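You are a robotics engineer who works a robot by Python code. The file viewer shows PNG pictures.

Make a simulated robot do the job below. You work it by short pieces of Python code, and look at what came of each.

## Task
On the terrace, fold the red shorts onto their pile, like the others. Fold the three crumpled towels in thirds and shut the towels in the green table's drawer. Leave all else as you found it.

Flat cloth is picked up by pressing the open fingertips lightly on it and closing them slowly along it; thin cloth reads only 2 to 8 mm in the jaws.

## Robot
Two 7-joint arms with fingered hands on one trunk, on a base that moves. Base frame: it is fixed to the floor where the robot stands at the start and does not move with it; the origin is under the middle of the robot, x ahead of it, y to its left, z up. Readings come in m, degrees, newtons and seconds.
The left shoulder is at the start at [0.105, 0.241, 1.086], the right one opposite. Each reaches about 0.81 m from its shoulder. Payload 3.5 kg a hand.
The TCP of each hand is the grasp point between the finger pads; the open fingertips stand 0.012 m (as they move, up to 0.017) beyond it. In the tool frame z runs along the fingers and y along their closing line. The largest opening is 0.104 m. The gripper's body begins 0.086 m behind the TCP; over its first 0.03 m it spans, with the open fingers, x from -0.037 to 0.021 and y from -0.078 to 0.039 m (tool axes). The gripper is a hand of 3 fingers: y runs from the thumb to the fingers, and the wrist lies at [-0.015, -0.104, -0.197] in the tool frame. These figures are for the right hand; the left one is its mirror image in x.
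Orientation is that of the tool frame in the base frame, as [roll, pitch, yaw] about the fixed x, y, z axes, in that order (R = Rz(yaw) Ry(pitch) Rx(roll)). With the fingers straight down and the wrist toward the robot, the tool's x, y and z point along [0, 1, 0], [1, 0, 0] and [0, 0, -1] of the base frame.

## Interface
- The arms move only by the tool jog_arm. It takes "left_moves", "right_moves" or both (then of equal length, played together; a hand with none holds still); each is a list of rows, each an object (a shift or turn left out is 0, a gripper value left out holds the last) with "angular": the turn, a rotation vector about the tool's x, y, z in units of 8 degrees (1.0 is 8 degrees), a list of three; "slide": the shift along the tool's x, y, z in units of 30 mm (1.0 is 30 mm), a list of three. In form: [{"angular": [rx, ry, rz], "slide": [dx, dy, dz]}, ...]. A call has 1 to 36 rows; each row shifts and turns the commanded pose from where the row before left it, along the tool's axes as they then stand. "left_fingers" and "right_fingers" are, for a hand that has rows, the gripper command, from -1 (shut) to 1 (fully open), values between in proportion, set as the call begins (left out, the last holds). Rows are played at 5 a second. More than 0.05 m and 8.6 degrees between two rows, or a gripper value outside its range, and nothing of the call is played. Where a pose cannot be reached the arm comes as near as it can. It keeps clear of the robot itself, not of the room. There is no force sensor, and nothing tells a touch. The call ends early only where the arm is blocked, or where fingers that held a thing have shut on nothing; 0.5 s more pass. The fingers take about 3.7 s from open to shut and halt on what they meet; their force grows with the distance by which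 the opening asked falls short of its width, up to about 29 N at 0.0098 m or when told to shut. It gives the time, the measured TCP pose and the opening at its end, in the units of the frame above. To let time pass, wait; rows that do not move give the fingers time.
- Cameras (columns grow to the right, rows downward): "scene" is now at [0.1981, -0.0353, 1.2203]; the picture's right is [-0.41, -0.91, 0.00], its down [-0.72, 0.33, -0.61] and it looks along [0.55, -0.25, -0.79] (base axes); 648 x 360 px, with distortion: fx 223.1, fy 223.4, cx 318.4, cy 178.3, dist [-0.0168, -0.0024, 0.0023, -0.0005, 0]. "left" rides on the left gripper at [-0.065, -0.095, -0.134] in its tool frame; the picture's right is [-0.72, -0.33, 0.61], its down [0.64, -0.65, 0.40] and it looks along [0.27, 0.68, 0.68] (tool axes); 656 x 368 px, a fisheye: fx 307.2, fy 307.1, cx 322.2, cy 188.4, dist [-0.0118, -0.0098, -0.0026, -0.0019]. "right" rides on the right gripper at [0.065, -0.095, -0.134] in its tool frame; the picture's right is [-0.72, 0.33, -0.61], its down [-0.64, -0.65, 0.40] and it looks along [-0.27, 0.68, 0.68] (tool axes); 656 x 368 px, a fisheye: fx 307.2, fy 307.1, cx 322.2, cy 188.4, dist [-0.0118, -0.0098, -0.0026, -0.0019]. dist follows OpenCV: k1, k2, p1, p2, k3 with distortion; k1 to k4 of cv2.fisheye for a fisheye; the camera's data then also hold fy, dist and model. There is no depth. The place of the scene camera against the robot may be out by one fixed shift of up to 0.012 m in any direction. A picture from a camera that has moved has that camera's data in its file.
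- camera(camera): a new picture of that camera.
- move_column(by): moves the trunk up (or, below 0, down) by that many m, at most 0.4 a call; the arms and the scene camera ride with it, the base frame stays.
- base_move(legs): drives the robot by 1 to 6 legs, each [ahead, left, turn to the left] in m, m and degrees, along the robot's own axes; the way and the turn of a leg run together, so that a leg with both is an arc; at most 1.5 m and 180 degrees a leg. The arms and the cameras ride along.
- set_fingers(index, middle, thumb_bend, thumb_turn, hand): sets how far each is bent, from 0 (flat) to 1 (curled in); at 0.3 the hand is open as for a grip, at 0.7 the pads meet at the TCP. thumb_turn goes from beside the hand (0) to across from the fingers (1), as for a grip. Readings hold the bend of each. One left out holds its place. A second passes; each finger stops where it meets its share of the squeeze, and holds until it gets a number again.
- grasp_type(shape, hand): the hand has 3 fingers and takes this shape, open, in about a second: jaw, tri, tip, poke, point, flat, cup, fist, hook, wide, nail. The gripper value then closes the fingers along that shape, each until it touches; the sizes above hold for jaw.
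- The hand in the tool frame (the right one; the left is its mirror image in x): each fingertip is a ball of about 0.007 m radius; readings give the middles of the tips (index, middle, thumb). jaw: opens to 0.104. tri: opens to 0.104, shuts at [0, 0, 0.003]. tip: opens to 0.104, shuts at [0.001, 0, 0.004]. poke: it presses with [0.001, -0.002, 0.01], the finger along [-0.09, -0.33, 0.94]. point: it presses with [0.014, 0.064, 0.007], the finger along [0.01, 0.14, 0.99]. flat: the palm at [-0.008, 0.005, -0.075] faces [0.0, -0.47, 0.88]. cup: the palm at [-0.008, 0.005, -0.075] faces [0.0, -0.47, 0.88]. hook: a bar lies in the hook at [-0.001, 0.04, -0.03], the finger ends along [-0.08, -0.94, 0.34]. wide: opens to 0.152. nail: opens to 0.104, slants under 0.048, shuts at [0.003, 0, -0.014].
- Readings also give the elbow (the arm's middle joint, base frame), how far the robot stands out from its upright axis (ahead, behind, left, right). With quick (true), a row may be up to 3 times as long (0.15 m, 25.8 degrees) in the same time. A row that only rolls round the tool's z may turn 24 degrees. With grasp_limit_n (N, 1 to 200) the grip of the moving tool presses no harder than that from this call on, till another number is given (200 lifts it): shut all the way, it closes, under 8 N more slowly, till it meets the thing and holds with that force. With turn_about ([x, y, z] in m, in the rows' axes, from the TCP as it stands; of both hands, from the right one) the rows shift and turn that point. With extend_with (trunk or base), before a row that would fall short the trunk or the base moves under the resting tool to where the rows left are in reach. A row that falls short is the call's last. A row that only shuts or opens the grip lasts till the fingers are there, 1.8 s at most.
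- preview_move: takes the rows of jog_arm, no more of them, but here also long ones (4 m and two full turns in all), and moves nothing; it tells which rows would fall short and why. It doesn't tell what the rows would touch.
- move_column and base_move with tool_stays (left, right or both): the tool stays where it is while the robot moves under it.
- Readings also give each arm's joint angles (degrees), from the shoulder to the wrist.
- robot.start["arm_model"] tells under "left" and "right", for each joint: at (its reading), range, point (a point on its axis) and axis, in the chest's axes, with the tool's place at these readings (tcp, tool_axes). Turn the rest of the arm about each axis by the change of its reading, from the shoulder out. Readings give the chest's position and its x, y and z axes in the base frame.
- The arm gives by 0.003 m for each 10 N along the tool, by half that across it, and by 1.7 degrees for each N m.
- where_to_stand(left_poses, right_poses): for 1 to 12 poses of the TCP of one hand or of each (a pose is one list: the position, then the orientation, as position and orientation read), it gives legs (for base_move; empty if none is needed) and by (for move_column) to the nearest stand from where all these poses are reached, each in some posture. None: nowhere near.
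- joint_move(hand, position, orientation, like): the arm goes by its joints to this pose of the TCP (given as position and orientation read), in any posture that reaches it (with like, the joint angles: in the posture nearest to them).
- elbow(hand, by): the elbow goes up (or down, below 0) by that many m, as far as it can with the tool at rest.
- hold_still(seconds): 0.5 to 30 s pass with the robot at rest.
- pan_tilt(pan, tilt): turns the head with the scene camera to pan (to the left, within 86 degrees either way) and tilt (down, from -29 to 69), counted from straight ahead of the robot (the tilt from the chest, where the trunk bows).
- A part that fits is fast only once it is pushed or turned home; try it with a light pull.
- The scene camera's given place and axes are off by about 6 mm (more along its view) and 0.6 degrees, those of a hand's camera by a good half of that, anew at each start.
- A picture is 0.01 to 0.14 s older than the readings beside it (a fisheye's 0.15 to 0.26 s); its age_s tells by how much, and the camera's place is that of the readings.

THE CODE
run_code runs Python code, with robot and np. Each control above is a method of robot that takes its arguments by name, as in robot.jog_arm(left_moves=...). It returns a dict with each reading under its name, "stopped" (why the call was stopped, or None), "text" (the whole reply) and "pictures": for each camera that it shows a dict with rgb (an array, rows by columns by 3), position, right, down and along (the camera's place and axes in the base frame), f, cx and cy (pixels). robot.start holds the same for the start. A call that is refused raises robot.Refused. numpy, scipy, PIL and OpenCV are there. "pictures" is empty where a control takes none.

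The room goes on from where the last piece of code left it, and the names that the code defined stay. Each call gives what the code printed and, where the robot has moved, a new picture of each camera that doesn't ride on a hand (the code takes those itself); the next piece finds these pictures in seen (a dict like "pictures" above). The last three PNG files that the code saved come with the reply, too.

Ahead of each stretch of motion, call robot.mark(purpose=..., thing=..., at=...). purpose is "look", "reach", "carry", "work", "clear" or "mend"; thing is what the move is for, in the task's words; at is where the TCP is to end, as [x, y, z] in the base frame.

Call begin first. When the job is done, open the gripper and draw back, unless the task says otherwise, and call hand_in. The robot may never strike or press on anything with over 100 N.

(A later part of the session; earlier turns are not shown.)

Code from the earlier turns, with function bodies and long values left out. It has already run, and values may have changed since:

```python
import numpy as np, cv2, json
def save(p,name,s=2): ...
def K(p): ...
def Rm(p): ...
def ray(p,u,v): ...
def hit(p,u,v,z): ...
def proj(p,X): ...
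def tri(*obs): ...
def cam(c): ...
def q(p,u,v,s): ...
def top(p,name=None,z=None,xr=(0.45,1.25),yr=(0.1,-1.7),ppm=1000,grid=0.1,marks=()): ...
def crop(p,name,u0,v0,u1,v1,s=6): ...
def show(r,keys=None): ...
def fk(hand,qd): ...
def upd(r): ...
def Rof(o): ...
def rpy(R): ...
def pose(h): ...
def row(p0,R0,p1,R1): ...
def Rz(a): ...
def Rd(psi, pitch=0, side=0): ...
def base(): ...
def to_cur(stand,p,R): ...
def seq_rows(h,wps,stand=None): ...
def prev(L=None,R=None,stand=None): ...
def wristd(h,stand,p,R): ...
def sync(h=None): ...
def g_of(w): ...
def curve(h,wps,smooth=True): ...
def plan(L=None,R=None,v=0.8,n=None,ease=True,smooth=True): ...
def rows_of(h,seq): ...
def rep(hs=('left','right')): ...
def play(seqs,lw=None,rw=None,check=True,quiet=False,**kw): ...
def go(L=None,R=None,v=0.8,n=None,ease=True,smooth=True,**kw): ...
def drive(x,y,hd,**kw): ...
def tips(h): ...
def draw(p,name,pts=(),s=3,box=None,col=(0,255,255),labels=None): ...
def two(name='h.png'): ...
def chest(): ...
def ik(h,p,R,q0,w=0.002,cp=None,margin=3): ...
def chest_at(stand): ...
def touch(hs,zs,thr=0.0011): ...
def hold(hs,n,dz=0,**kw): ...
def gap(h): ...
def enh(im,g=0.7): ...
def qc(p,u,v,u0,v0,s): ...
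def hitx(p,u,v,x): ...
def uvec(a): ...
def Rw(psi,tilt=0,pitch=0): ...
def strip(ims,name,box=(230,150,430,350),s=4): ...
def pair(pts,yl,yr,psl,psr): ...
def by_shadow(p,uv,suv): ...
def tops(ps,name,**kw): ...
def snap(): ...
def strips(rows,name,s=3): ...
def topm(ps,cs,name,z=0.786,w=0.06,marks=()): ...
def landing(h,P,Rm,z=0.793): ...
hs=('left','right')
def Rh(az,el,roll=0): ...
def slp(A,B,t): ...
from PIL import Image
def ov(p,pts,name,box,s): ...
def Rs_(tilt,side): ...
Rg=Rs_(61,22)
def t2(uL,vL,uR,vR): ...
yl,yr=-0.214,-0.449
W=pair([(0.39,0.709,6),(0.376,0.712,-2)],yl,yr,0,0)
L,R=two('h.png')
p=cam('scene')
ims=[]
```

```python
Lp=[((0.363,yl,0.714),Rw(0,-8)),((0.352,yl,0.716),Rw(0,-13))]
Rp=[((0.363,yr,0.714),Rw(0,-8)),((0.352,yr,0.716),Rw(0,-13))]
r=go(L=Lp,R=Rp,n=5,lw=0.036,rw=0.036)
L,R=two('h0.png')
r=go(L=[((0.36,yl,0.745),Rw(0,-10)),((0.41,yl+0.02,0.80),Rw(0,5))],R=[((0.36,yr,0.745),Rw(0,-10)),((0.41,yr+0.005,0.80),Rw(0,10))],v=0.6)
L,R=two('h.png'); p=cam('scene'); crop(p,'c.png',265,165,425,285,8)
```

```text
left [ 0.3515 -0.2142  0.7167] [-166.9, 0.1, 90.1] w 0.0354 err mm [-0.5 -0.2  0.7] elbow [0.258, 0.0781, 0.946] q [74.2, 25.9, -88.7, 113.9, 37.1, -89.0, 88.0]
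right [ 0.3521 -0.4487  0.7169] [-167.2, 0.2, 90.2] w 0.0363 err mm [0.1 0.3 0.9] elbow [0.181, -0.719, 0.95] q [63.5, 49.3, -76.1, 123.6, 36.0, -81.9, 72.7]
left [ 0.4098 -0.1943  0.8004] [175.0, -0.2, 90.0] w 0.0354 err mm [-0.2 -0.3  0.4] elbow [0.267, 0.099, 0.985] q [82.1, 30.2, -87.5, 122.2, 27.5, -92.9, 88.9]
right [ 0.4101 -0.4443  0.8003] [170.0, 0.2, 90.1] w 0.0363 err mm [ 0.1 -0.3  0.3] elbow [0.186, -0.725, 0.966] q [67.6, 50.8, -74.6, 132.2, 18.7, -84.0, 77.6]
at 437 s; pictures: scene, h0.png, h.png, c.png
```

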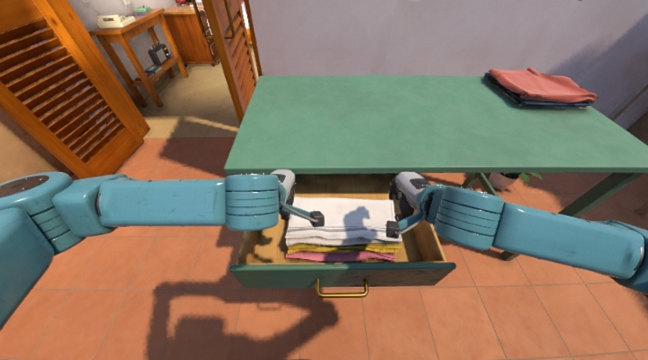

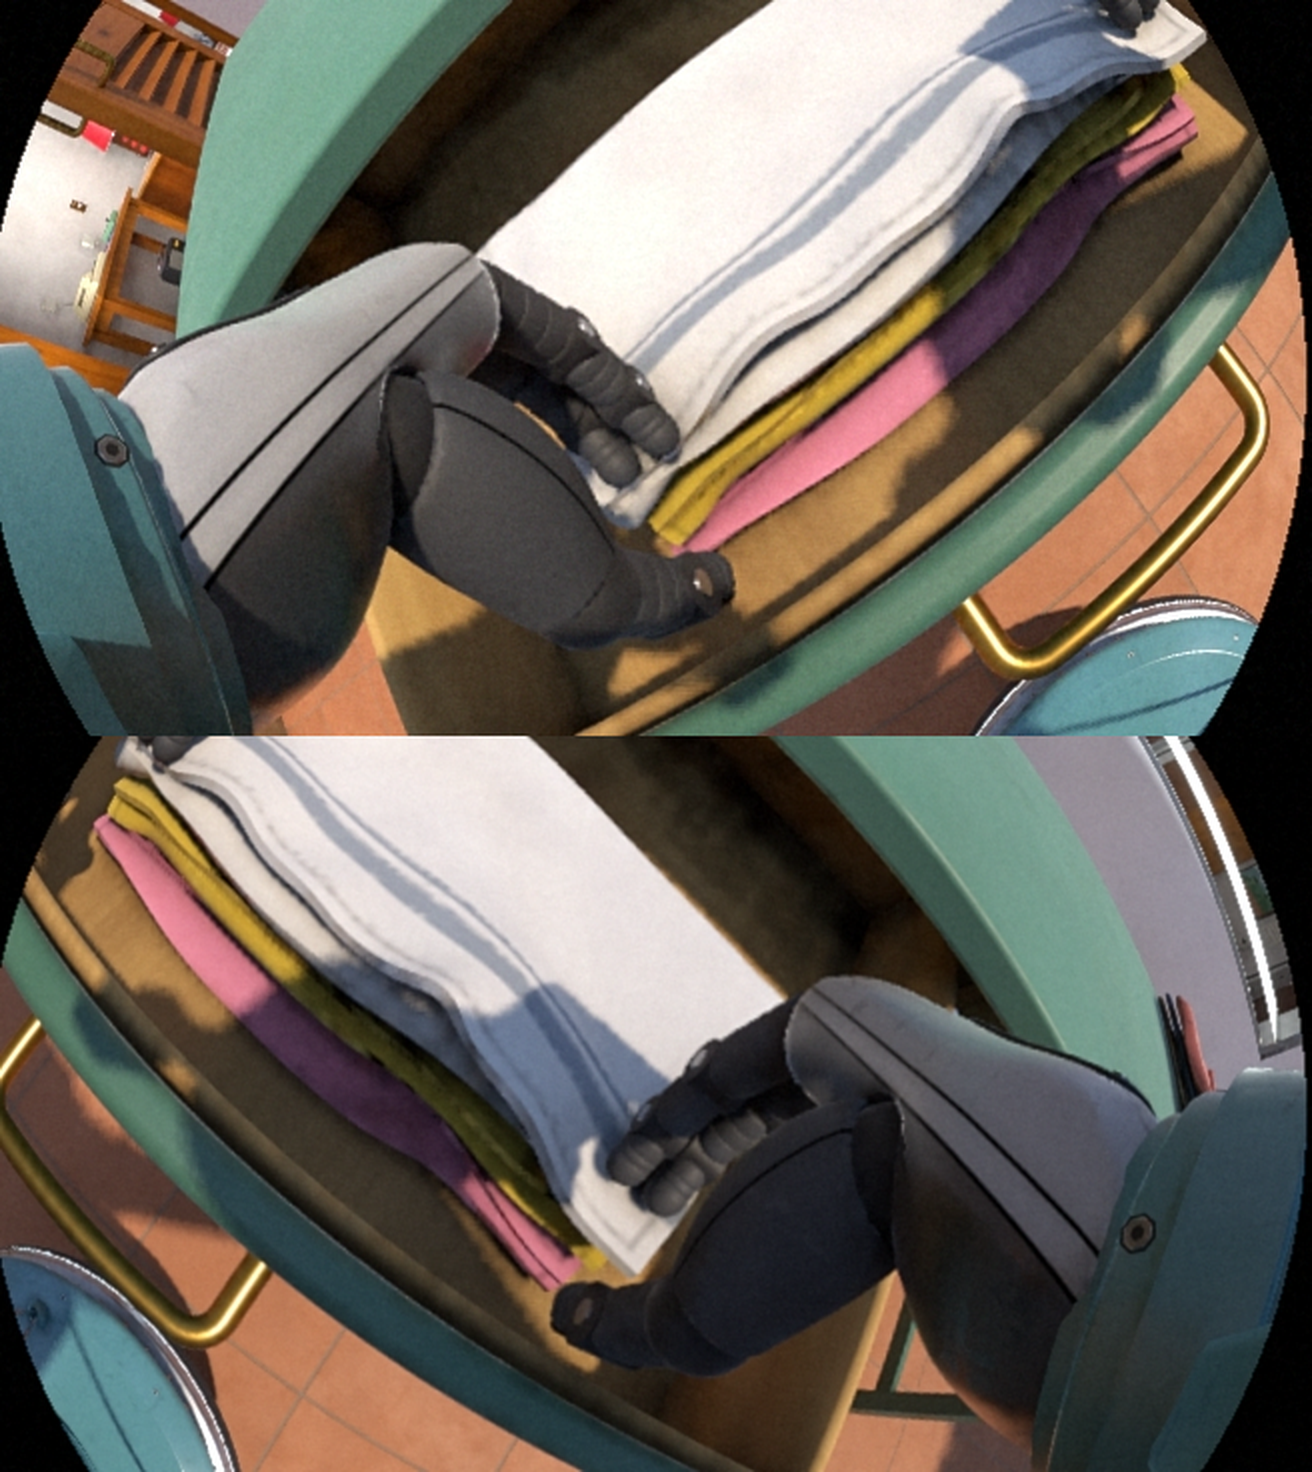

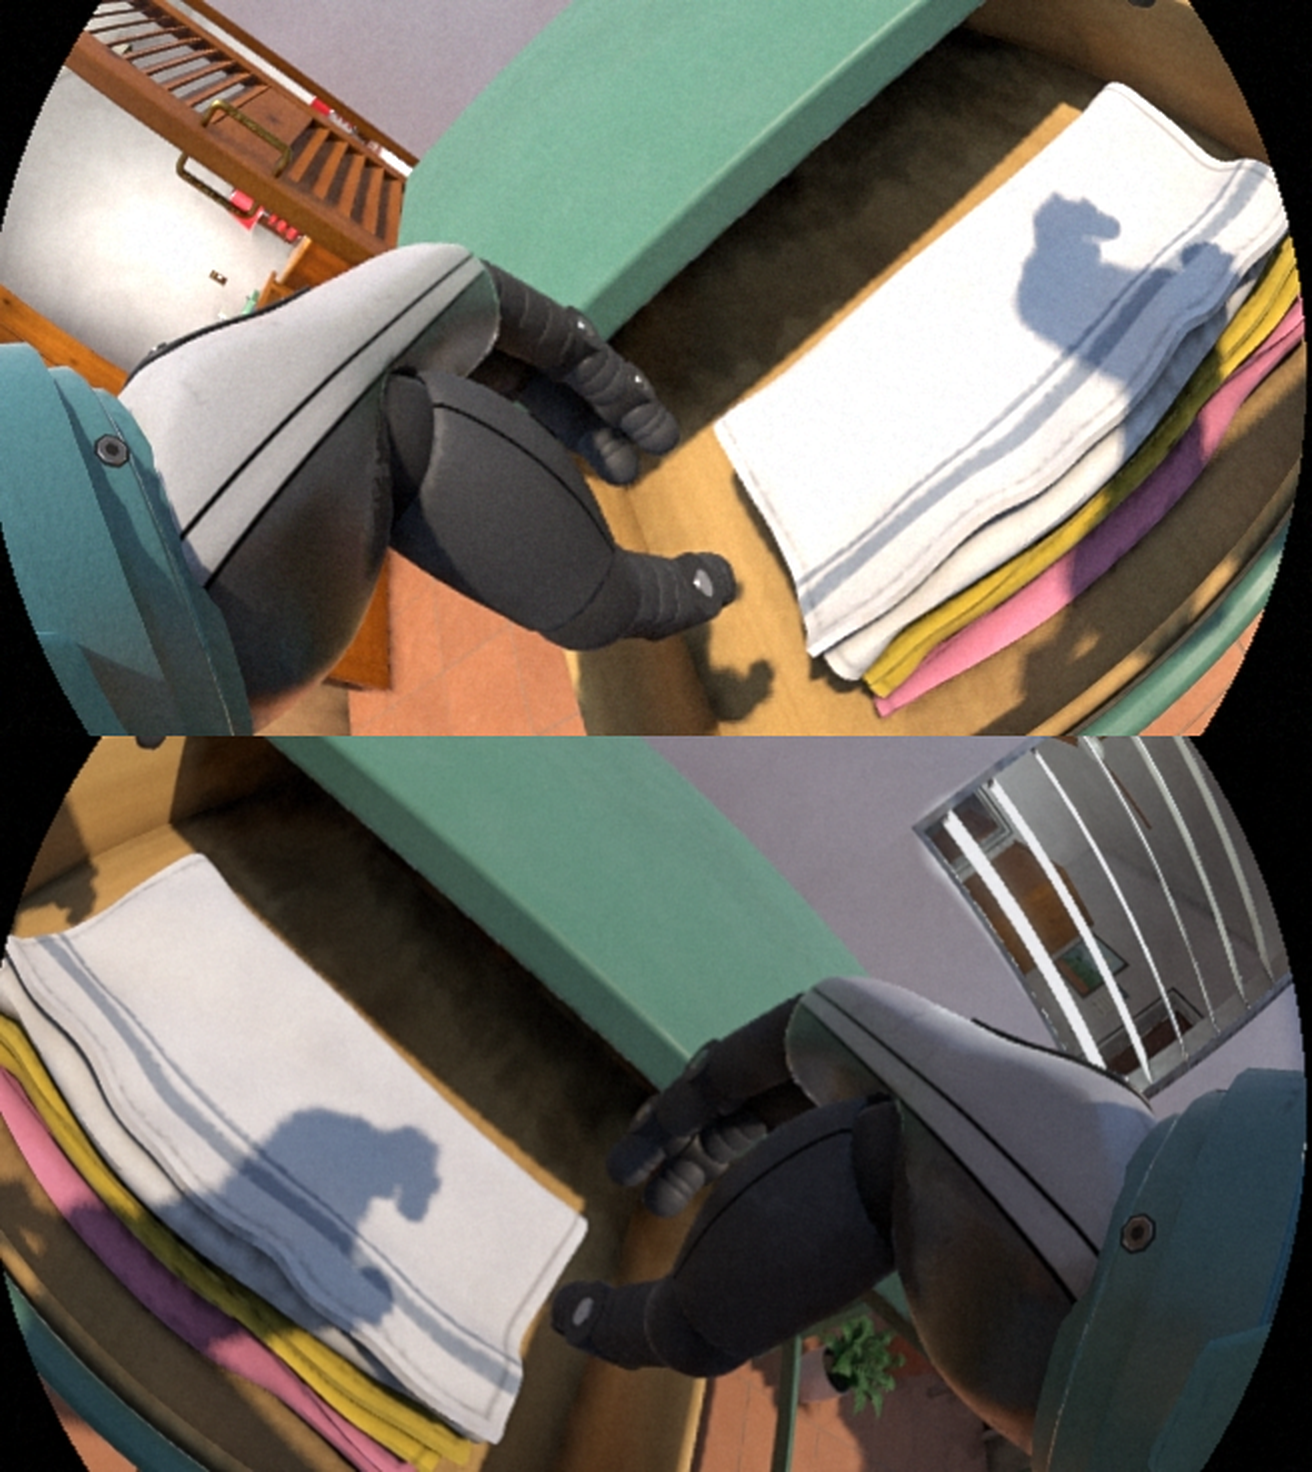

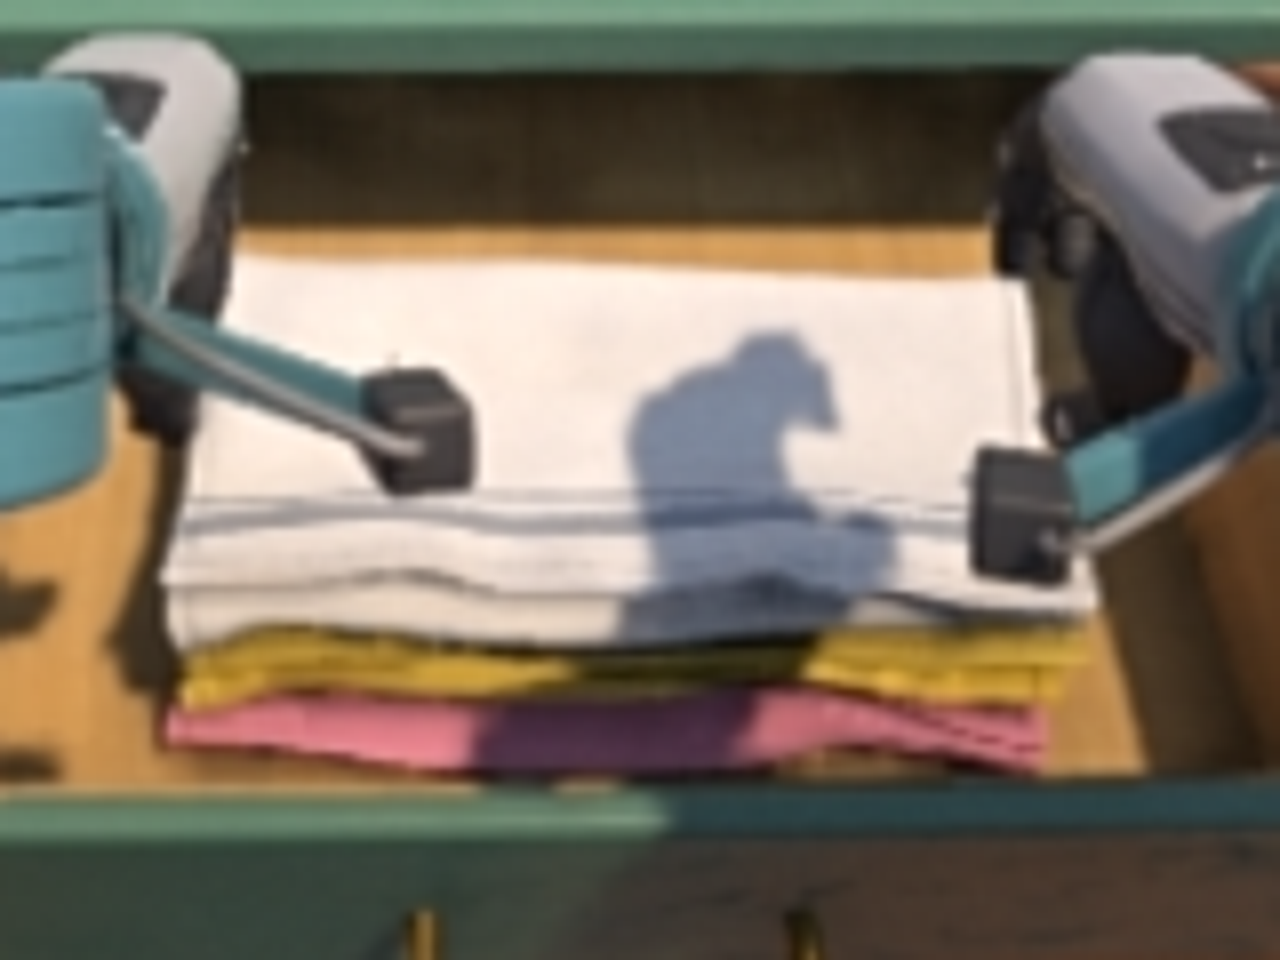

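```python
for nm,a in dict(farL=(716,425,203,856),hemL=(810,656,8,937),stripeR=(1255,163,522,1372),farR=(1115,84,585,1218),thumbshadow=(1232,255,390,1300),stripeshadow=(1092,362,238,1160)).items(): print(nm,t2(*a))
ims=[]
for z in (0.70,0.715):
    tops([L,R],'t.png',z=z,xr=(0.33,0.53),yr=(-0.17,-0.49),ppm=2400,grid=0.02)
    ims.append(np.array(Image.open('t.png')))
Image.fromarray(np.vstack(ims)).save('t.png')
crop(p,'c.png',300,260,390,310,12)
print(hit(p,318,295.5,0.683),hit(p,366.5,295,0.683))
```

```text
farL (array([ 0.5194, -0.1808,  0.6892]), [0.0006, 0.0006])
hemL (array([ 0.3811, -0.1768,  0.7033]), [0.0027, 0.0027])
stripeR (array([ 0.3988, -0.4695,  0.7091]), [0.0025, 0.0025])
farR (array([ 0.4936, -0.4718,  0.7048]), [0.0012, 0.0012])
thumbshadow (array([ 0.383 , -0.4077,  0.7197]), [0.0058, 0.0058])
stripeshadow (array([ 0.4013, -0.3336,  0.7021]), [0.0008, 0.0008])
[ 0.25426536 -0.26706547  0.683     ] [ 0.25520767 -0.37536446  0.683     ]
at 437 s; pictures: t.png, c.png
```

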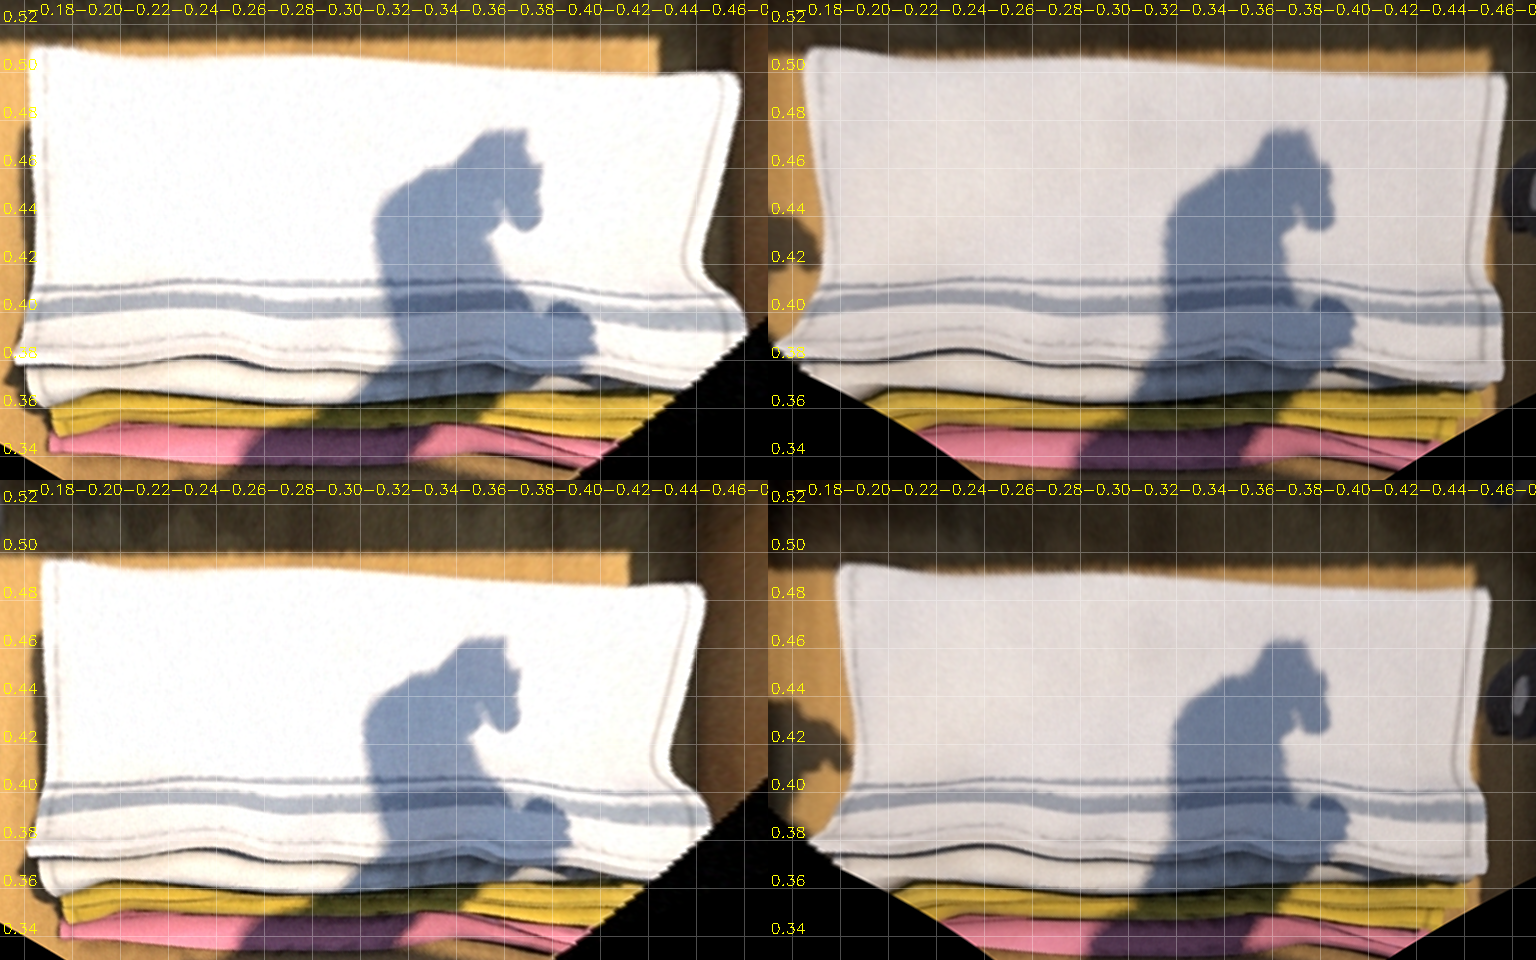

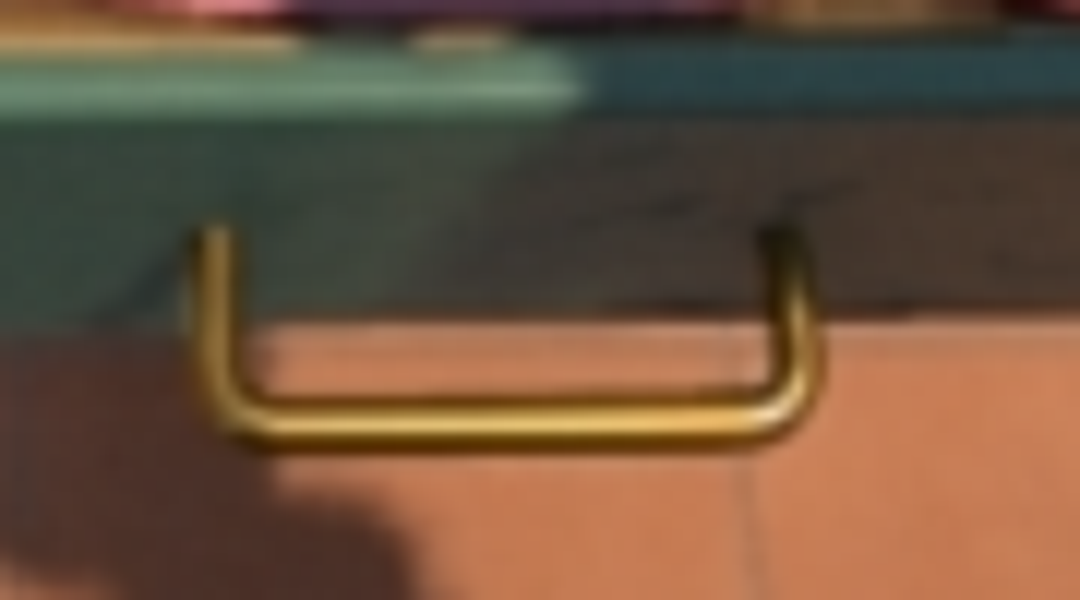

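```python
robot.mark(purpose='reach',thing="green table's drawer",at=[0.262,-0.316,0.68])
Rp=[((0.42,-0.42,0.81),Rs_(28,10)),((0.40,-0.38,0.82),Rs_(50,18)),((0.33,-0.35,0.81),Rs_(58,22)),((0.255,-0.34,0.798),Rg),((0.222,-0.33,0.75),Rg),((0.215,-0.325,0.705),Rg),((0.222,-0.32,0.684),Rg)]
l0=np.array([0.41,-0.194,0.80]); l1=np.array([0.37,0.0,0.83])
Lp=[(l0+(l1-l0)*t,Rw(0,5+10*t)) for t in (0.2,0.45,0.65,0.8,0.9,0.97,1.0)]
r=go(L=Lp,R=Rp,v=0.75,lw=0.10,rw=0.034)
Rr=cam('right'); save(Rr,'r.png',2)
p=cam('scene'); save(p,'s.png',2)
print(tips('right'))
```

```text
NOT PLAYED: left hand would fall short: row 14, 16 (row 14: joint 4 at its end (1 is at the shoulder); short by 0.008 m and 0.0 degrees; the last pose is in reach with the trunk moved by 0.05 m; with extend_with the robot looks for a place from which the rows are in reach)
left fingertips at the last pose, as now bent (base frame): [[0.395, -0.006, 0.833], [0.395, 0.011, 0.833], [0.345, 0.0, 0.821]]
right fingertips at the last pose, as now bent (base frame): [[0.235, -0.313, 0.706], [0.241, -0.329, 0.702], [0.212, -0.319, 0.66]]
[[ 0.43589615 -0.4379533   0.8007668 ]
 [ 0.43540061 -0.4560537   0.80094012]
 [ 0.38604757 -0.44456635  0.79331792]]
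at 437 s; pictures: scene, r.png, s.png
```

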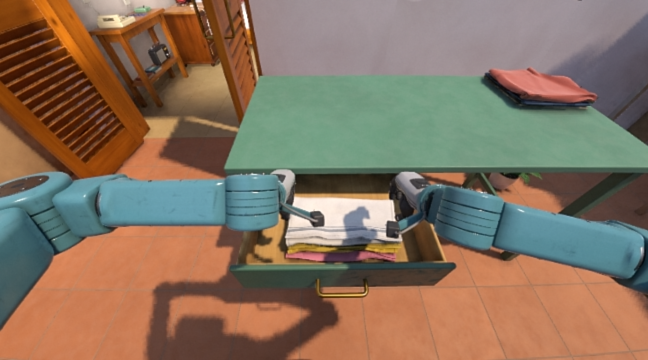

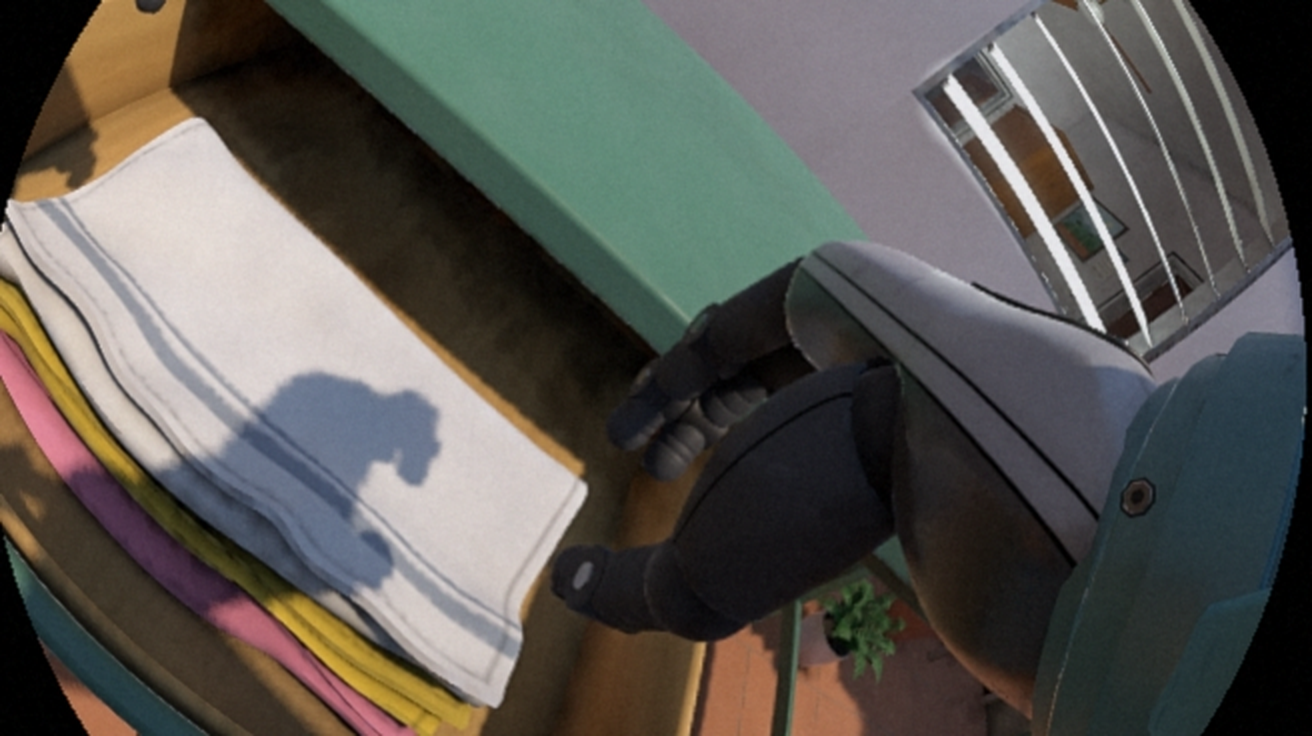

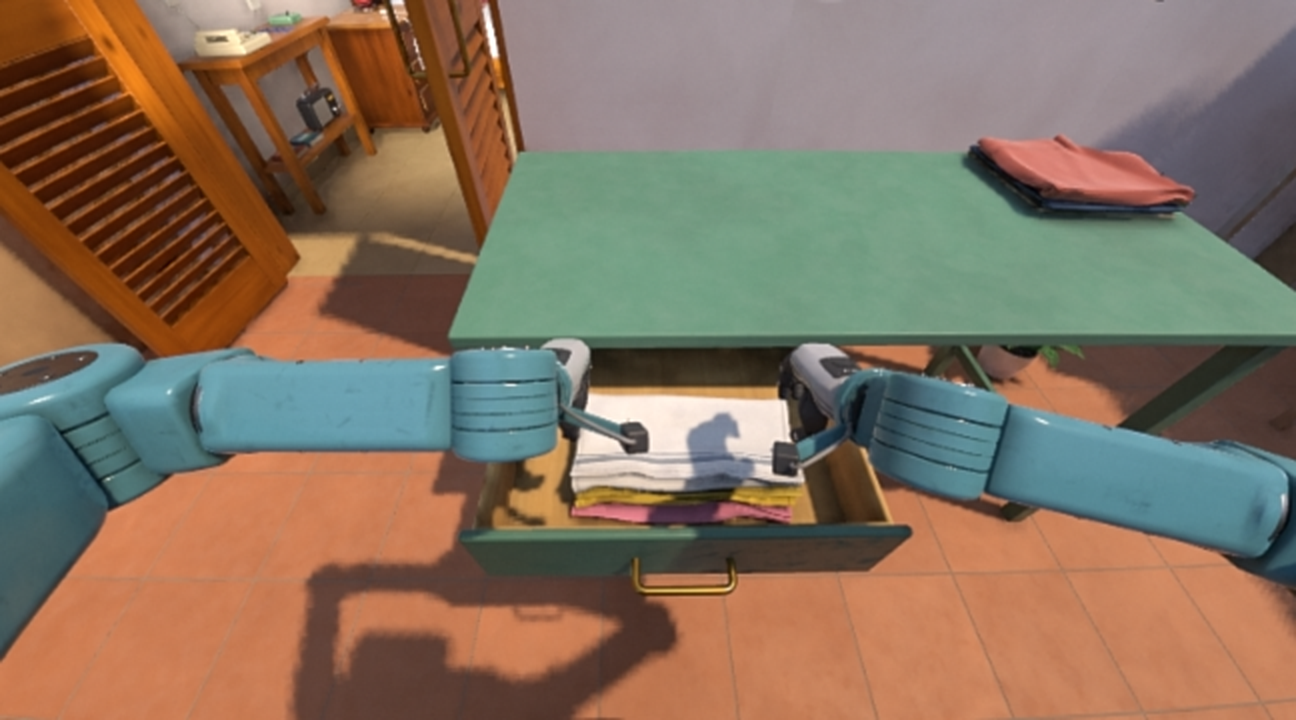

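```python
l1=np.array([0.41,-0.02,0.805])
Lp=[(l0+(l1-l0)*t,Rw(0,5+5*t)) for t in (0.2,0.45,0.65,0.8,0.9,0.97,1.0)]
r=go(L=Lp,R=Rp,v=0.75,lw=0.10,rw=0.034)
Rr=cam('right'); save(Rr,'r.png',2)
p=cam('scene'); save(p,'s.png',2)
print(tips('right'))
```

```text
left [ 0.4087 -0.0206  0.8052] [170.2, -0.1, 89.8] w 0.0966 err mm [-1.3 -0.6  0.2] elbow [0.144, 0.239, 1.029] q [80.5, 66.9, -88.1, 133.6, 23.3, -68.6, 80.1]
right [ 0.2217 -0.3201  0.6848] [117.1, -10.6, 109.5] w 0.0352 err mm [-0.3 -0.1  0.8] elbow [0.039, -0.649, 0.819] q [20.7, 33.1, -98.1, 99.5, -101.2, -83.2, 126.7]
[[ 0.23525746 -0.31320339  0.70577432]
 [ 0.2406087  -0.32860026  0.70208776]
 [ 0.21198297 -0.31865284  0.66126588]]
at 441 s; pictures: scene, r.png, s.png
```

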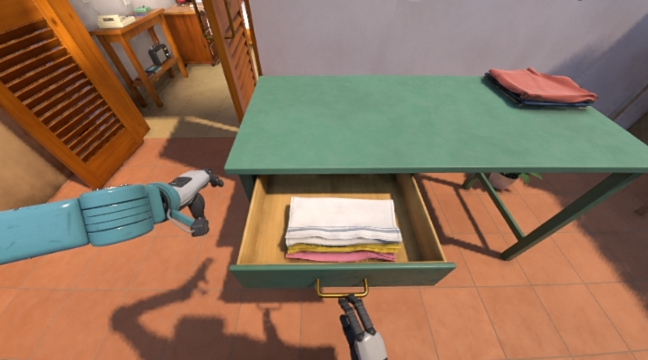

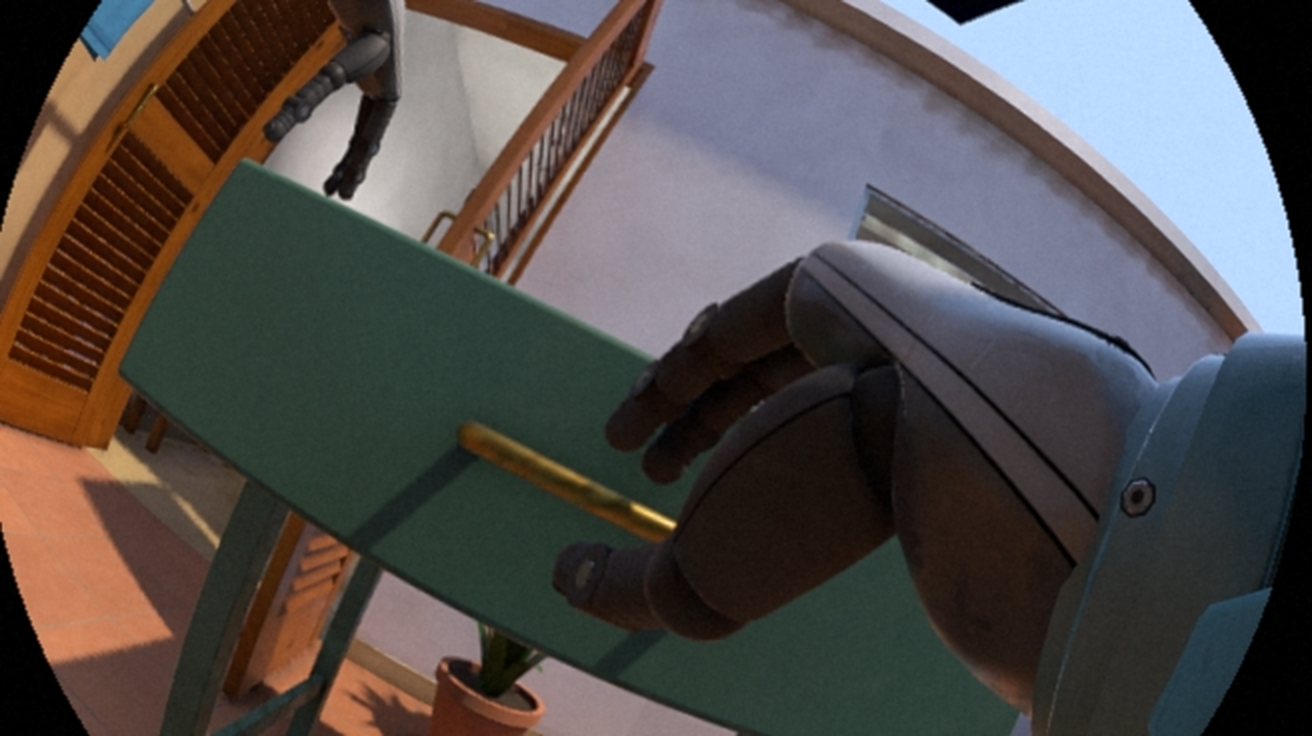

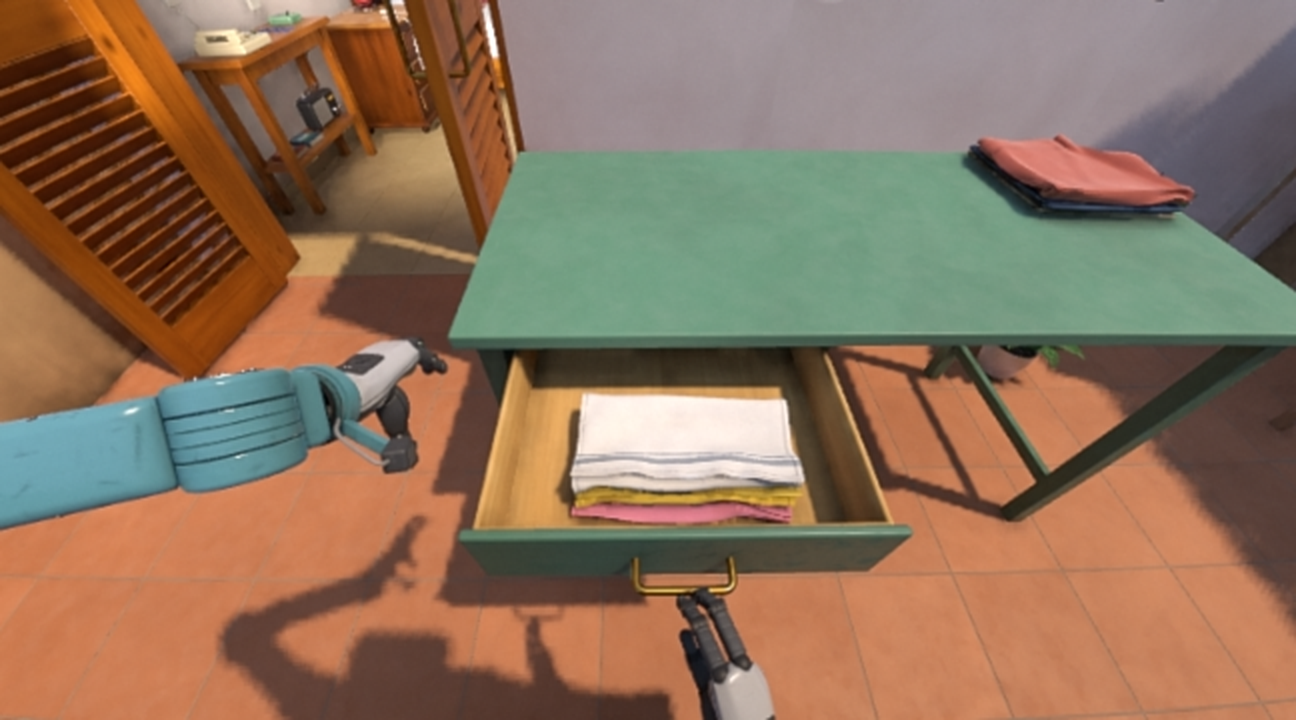

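```python
for uv in [(480,440),(600,495),(665,525)]: print(hitx(Rr,uv[0]/2,uv[1]/2,0.25))
print(tri(q(Rr,475,438,2),q(p,636,588,2)))
print('panel corners',hitx(Rr,243/2,158/2,0.281),hitx(Rr,120/2,372/2,0.281), tri(q(Rr,243,158,2),q(p,461,534,2)))
print(Rr['position'])
```

```text
[ 0.25  -0.269  0.681]
[ 0.25  -0.313  0.683]
[ 0.25  -0.337  0.683]
(array([ 0.2581, -0.2659,  0.6812]), [0.0005, 0.0005])
panel corners [ 0.281 -0.079  0.744] [ 0.281 -0.08   0.62 ] (array([ 0.2907, -0.0756,  0.7458]), [0.0048, 0.0048])
[ 0.0456 -0.3102  0.6738]
at 441 s; pictures: none, as the robot has not moved
```

```python
r=go(R=[((0.245,-0.317,0.681),Rg),((0.261,-0.316,0.681),Rg)],n=5)
hold(('right',),4,rw=0.010)
print(tips('right'))
Rr=cam('right'); save(Rr,'r0.png',2)
e=pose('right')[0]-np.array([0.261,-0.316,0.681]); print(e)
if np.abs(e).max()<0.006:
    robot.mark(purpose='work',thing="green table's drawer",at=[0.557,-0.313,0.681])
    r=go(R=[((0.40,-0.3145,0.681),Rg),((0.525,-0.313,0.681),Rg)],n=20)
Rr=cam('right'); save(Rr,'r.png',2)
p=cam('scene'); save(p,'s.png',2)
print(tips('right'))
```

```text
right [ 0.2606 -0.3166  0.6817] [117.2, -10.5, 109.6] w 0.0352 err mm [-0.4 -0.6  0.7] elbow [0.06, -0.645, 0.82] q [24.9, 32.2, -96.6, 97.9, -97.2, -80.2, 128.3]
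right [ 0.2614 -0.3165  0.6817] [117.2, -10.5, 109.5] w 0.0088 err mm [ 0.4 -0.5  0.7] elbow [0.06, -0.645, 0.82] q [25.0, 32.2, -96.5, 97.9, -97.1, -80.1, 128.3]
[[ 0.26873831 -0.30999578  0.69146803]
 [ 0.27447882 -0.32502603  0.68770927]
 [ 0.25674938 -0.31546598  0.66861365]]
[ 0.0004 -0.0005  0.0007]
right [ 0.5234 -0.3132  0.6811] [117.2, -10.6, 109.4] w 0.009 err mm [-1.6 -0.2  0.1] elbow [0.183, -0.577, 0.847] q [49.3, 18.5, -87.5, 63.4, -85.9, -57.7, 151.3]
[[ 0.53075532 -0.30672469  0.69087444]
 [ 0.53698469 -0.32157628  0.68817349]
 [ 0.5193756  -0.3124172   0.66892456]]
at 448 s; pictures: scene, r0.png, r.png, s.png
```

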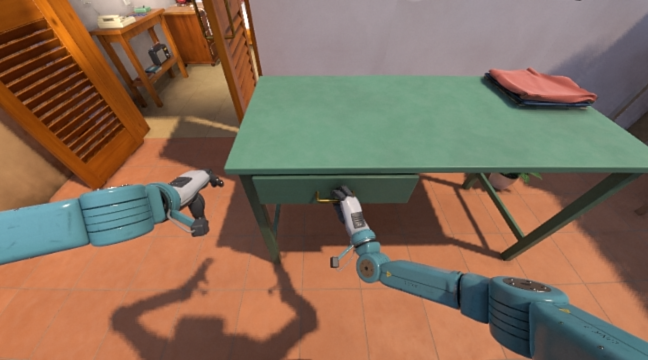

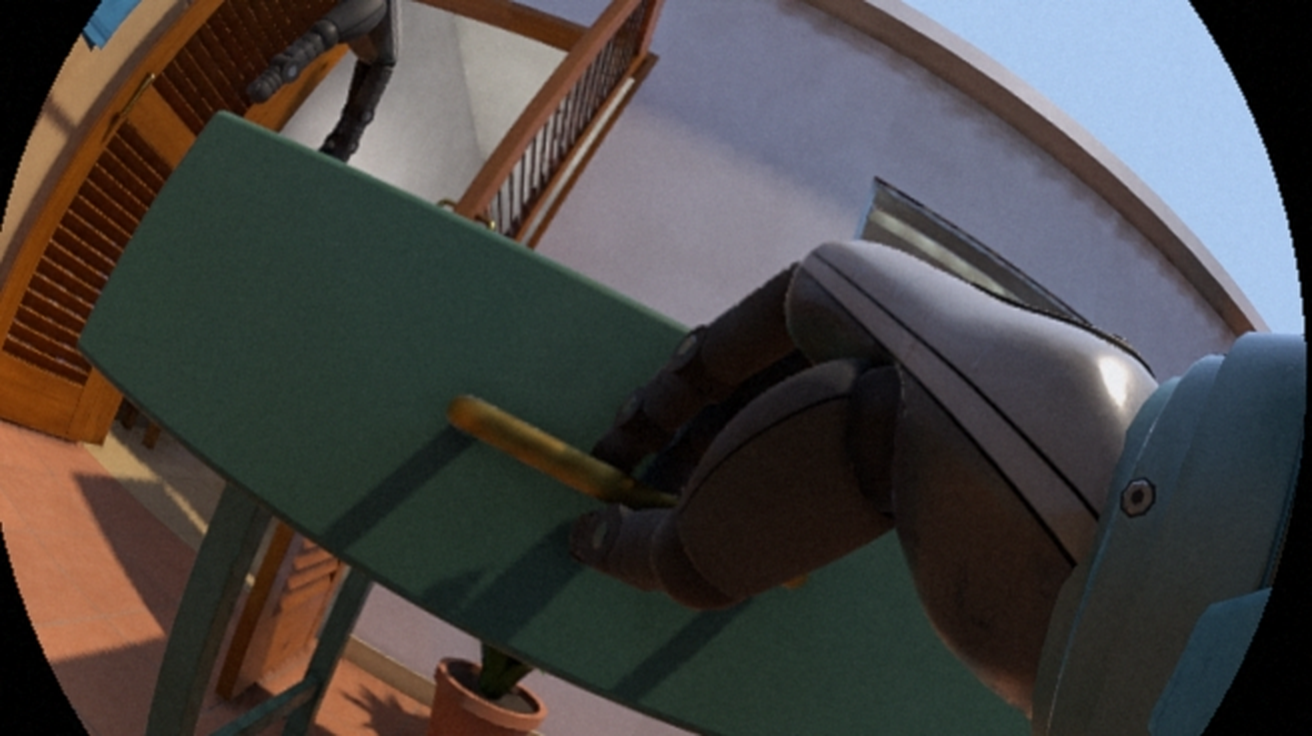

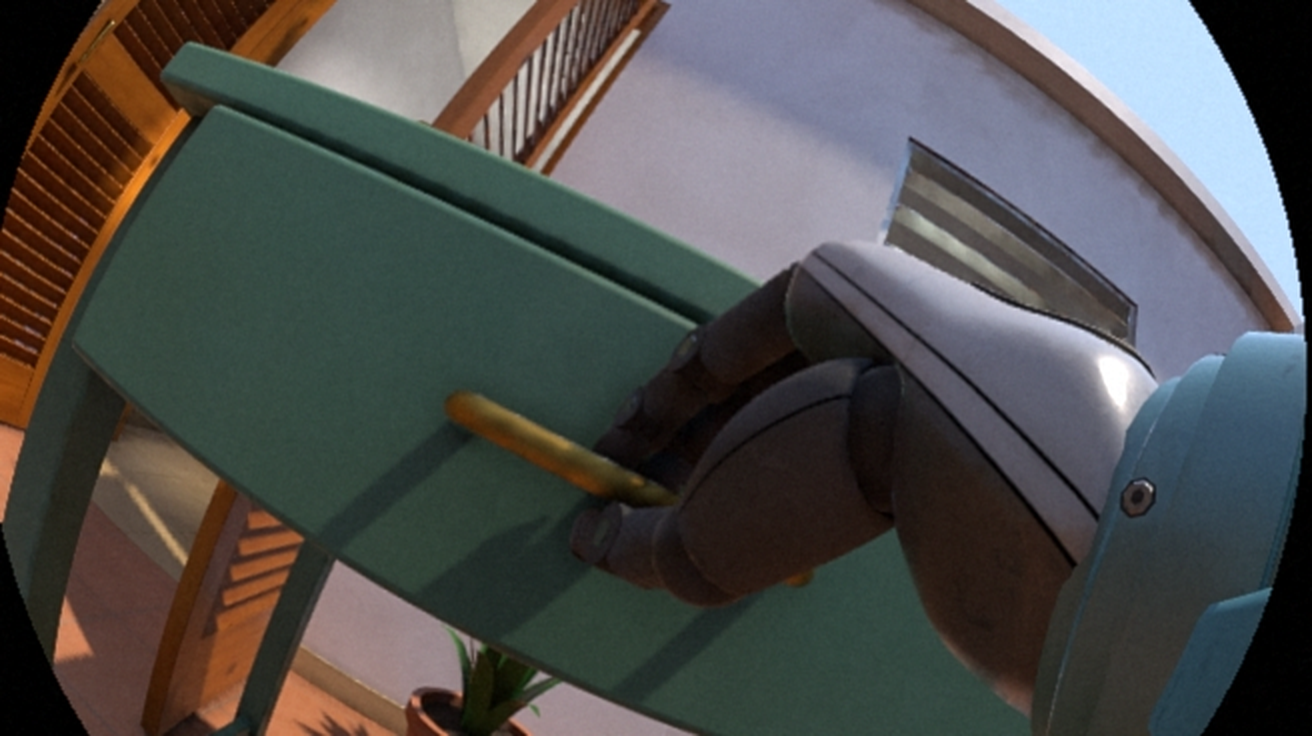

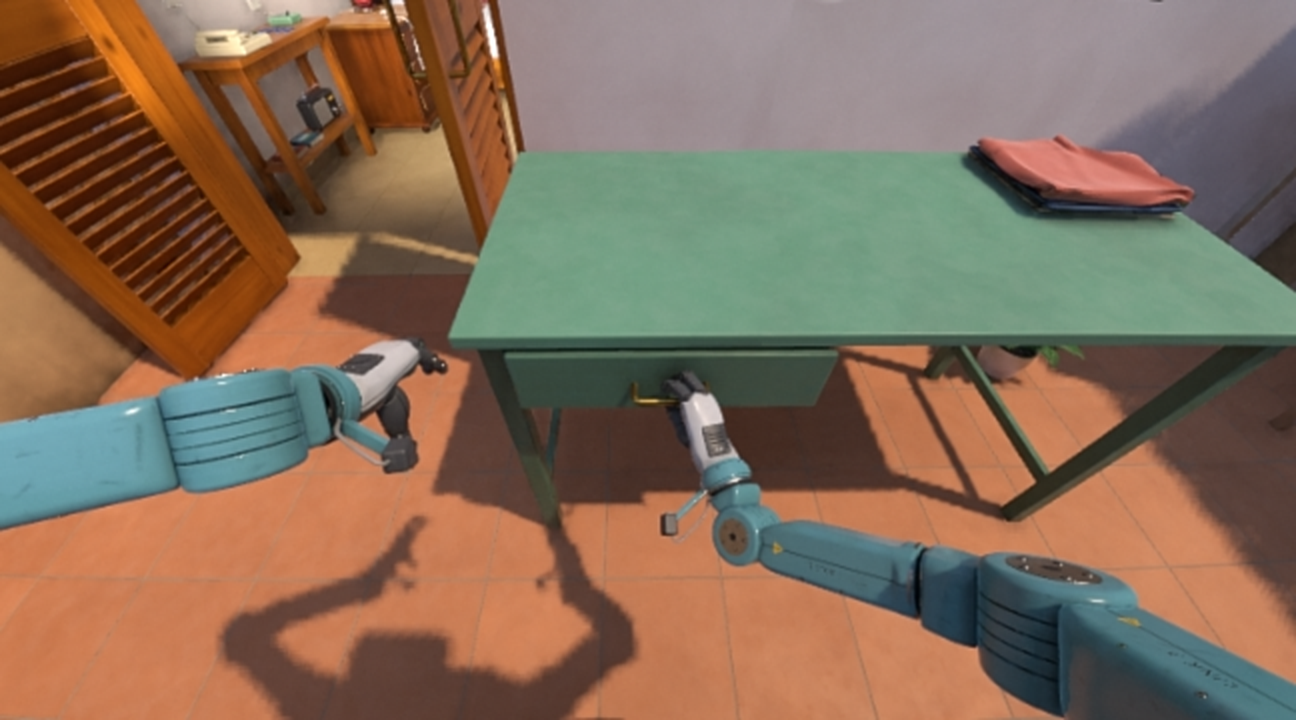

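```python
for x,n in ((0.556,7),(0.561,2),(0.565,2),(0.569,2)):
    r=go(R=[((x,-0.3126,0.681),Rg)],n=n)
    ex=x-pose('right')[0][0]; print(x,ex)
    if r is None or ex>0.0035: break
Rr=cam('right'); save(Rr,'r.png',2)
p=cam('scene'); save(p,'s.png',2)
print(tips('right'))
```

```text
right [ 0.554  -0.3126  0.6816] [117.2, -10.6, 109.4] w 0.0095 err mm [-2.   0.   0.6] elbow [0.197, -0.557, 0.852] q [52.2, 14.6, -87.5, 54.5, -87.2, -55.4, 157.0]
0.556 0.0020000000000000018
right [ 0.5591 -0.3128  0.6814] [117.3, -10.5, 109.4] w 0.0092 err mm [-1.9 -0.2  0.4] elbow [0.2, -0.553, 0.853] q [52.7, 13.9, -87.6, 52.8, -87.5, -55.0, 158.0]
0.561 0.0019000000000000128
right [ 0.5613 -0.3121  0.6827] [117.0, -10.5, 109.5] w 0.0092 err mm [-3.7  0.5  1.7] elbow [0.201, -0.55, 0.854] q [52.9, 13.4, -87.7, 51.8, -87.8, -55.0, 158.6]
0.565 0.0036999999999999256
[[ 0.56861079 -0.30561165  0.69249917]
 [ 0.57275274 -0.32082901  0.68791047]
 [ 0.55732124 -0.31132776  0.67050889]]
at 452 s; pictures: scene, r.png, s.png
```

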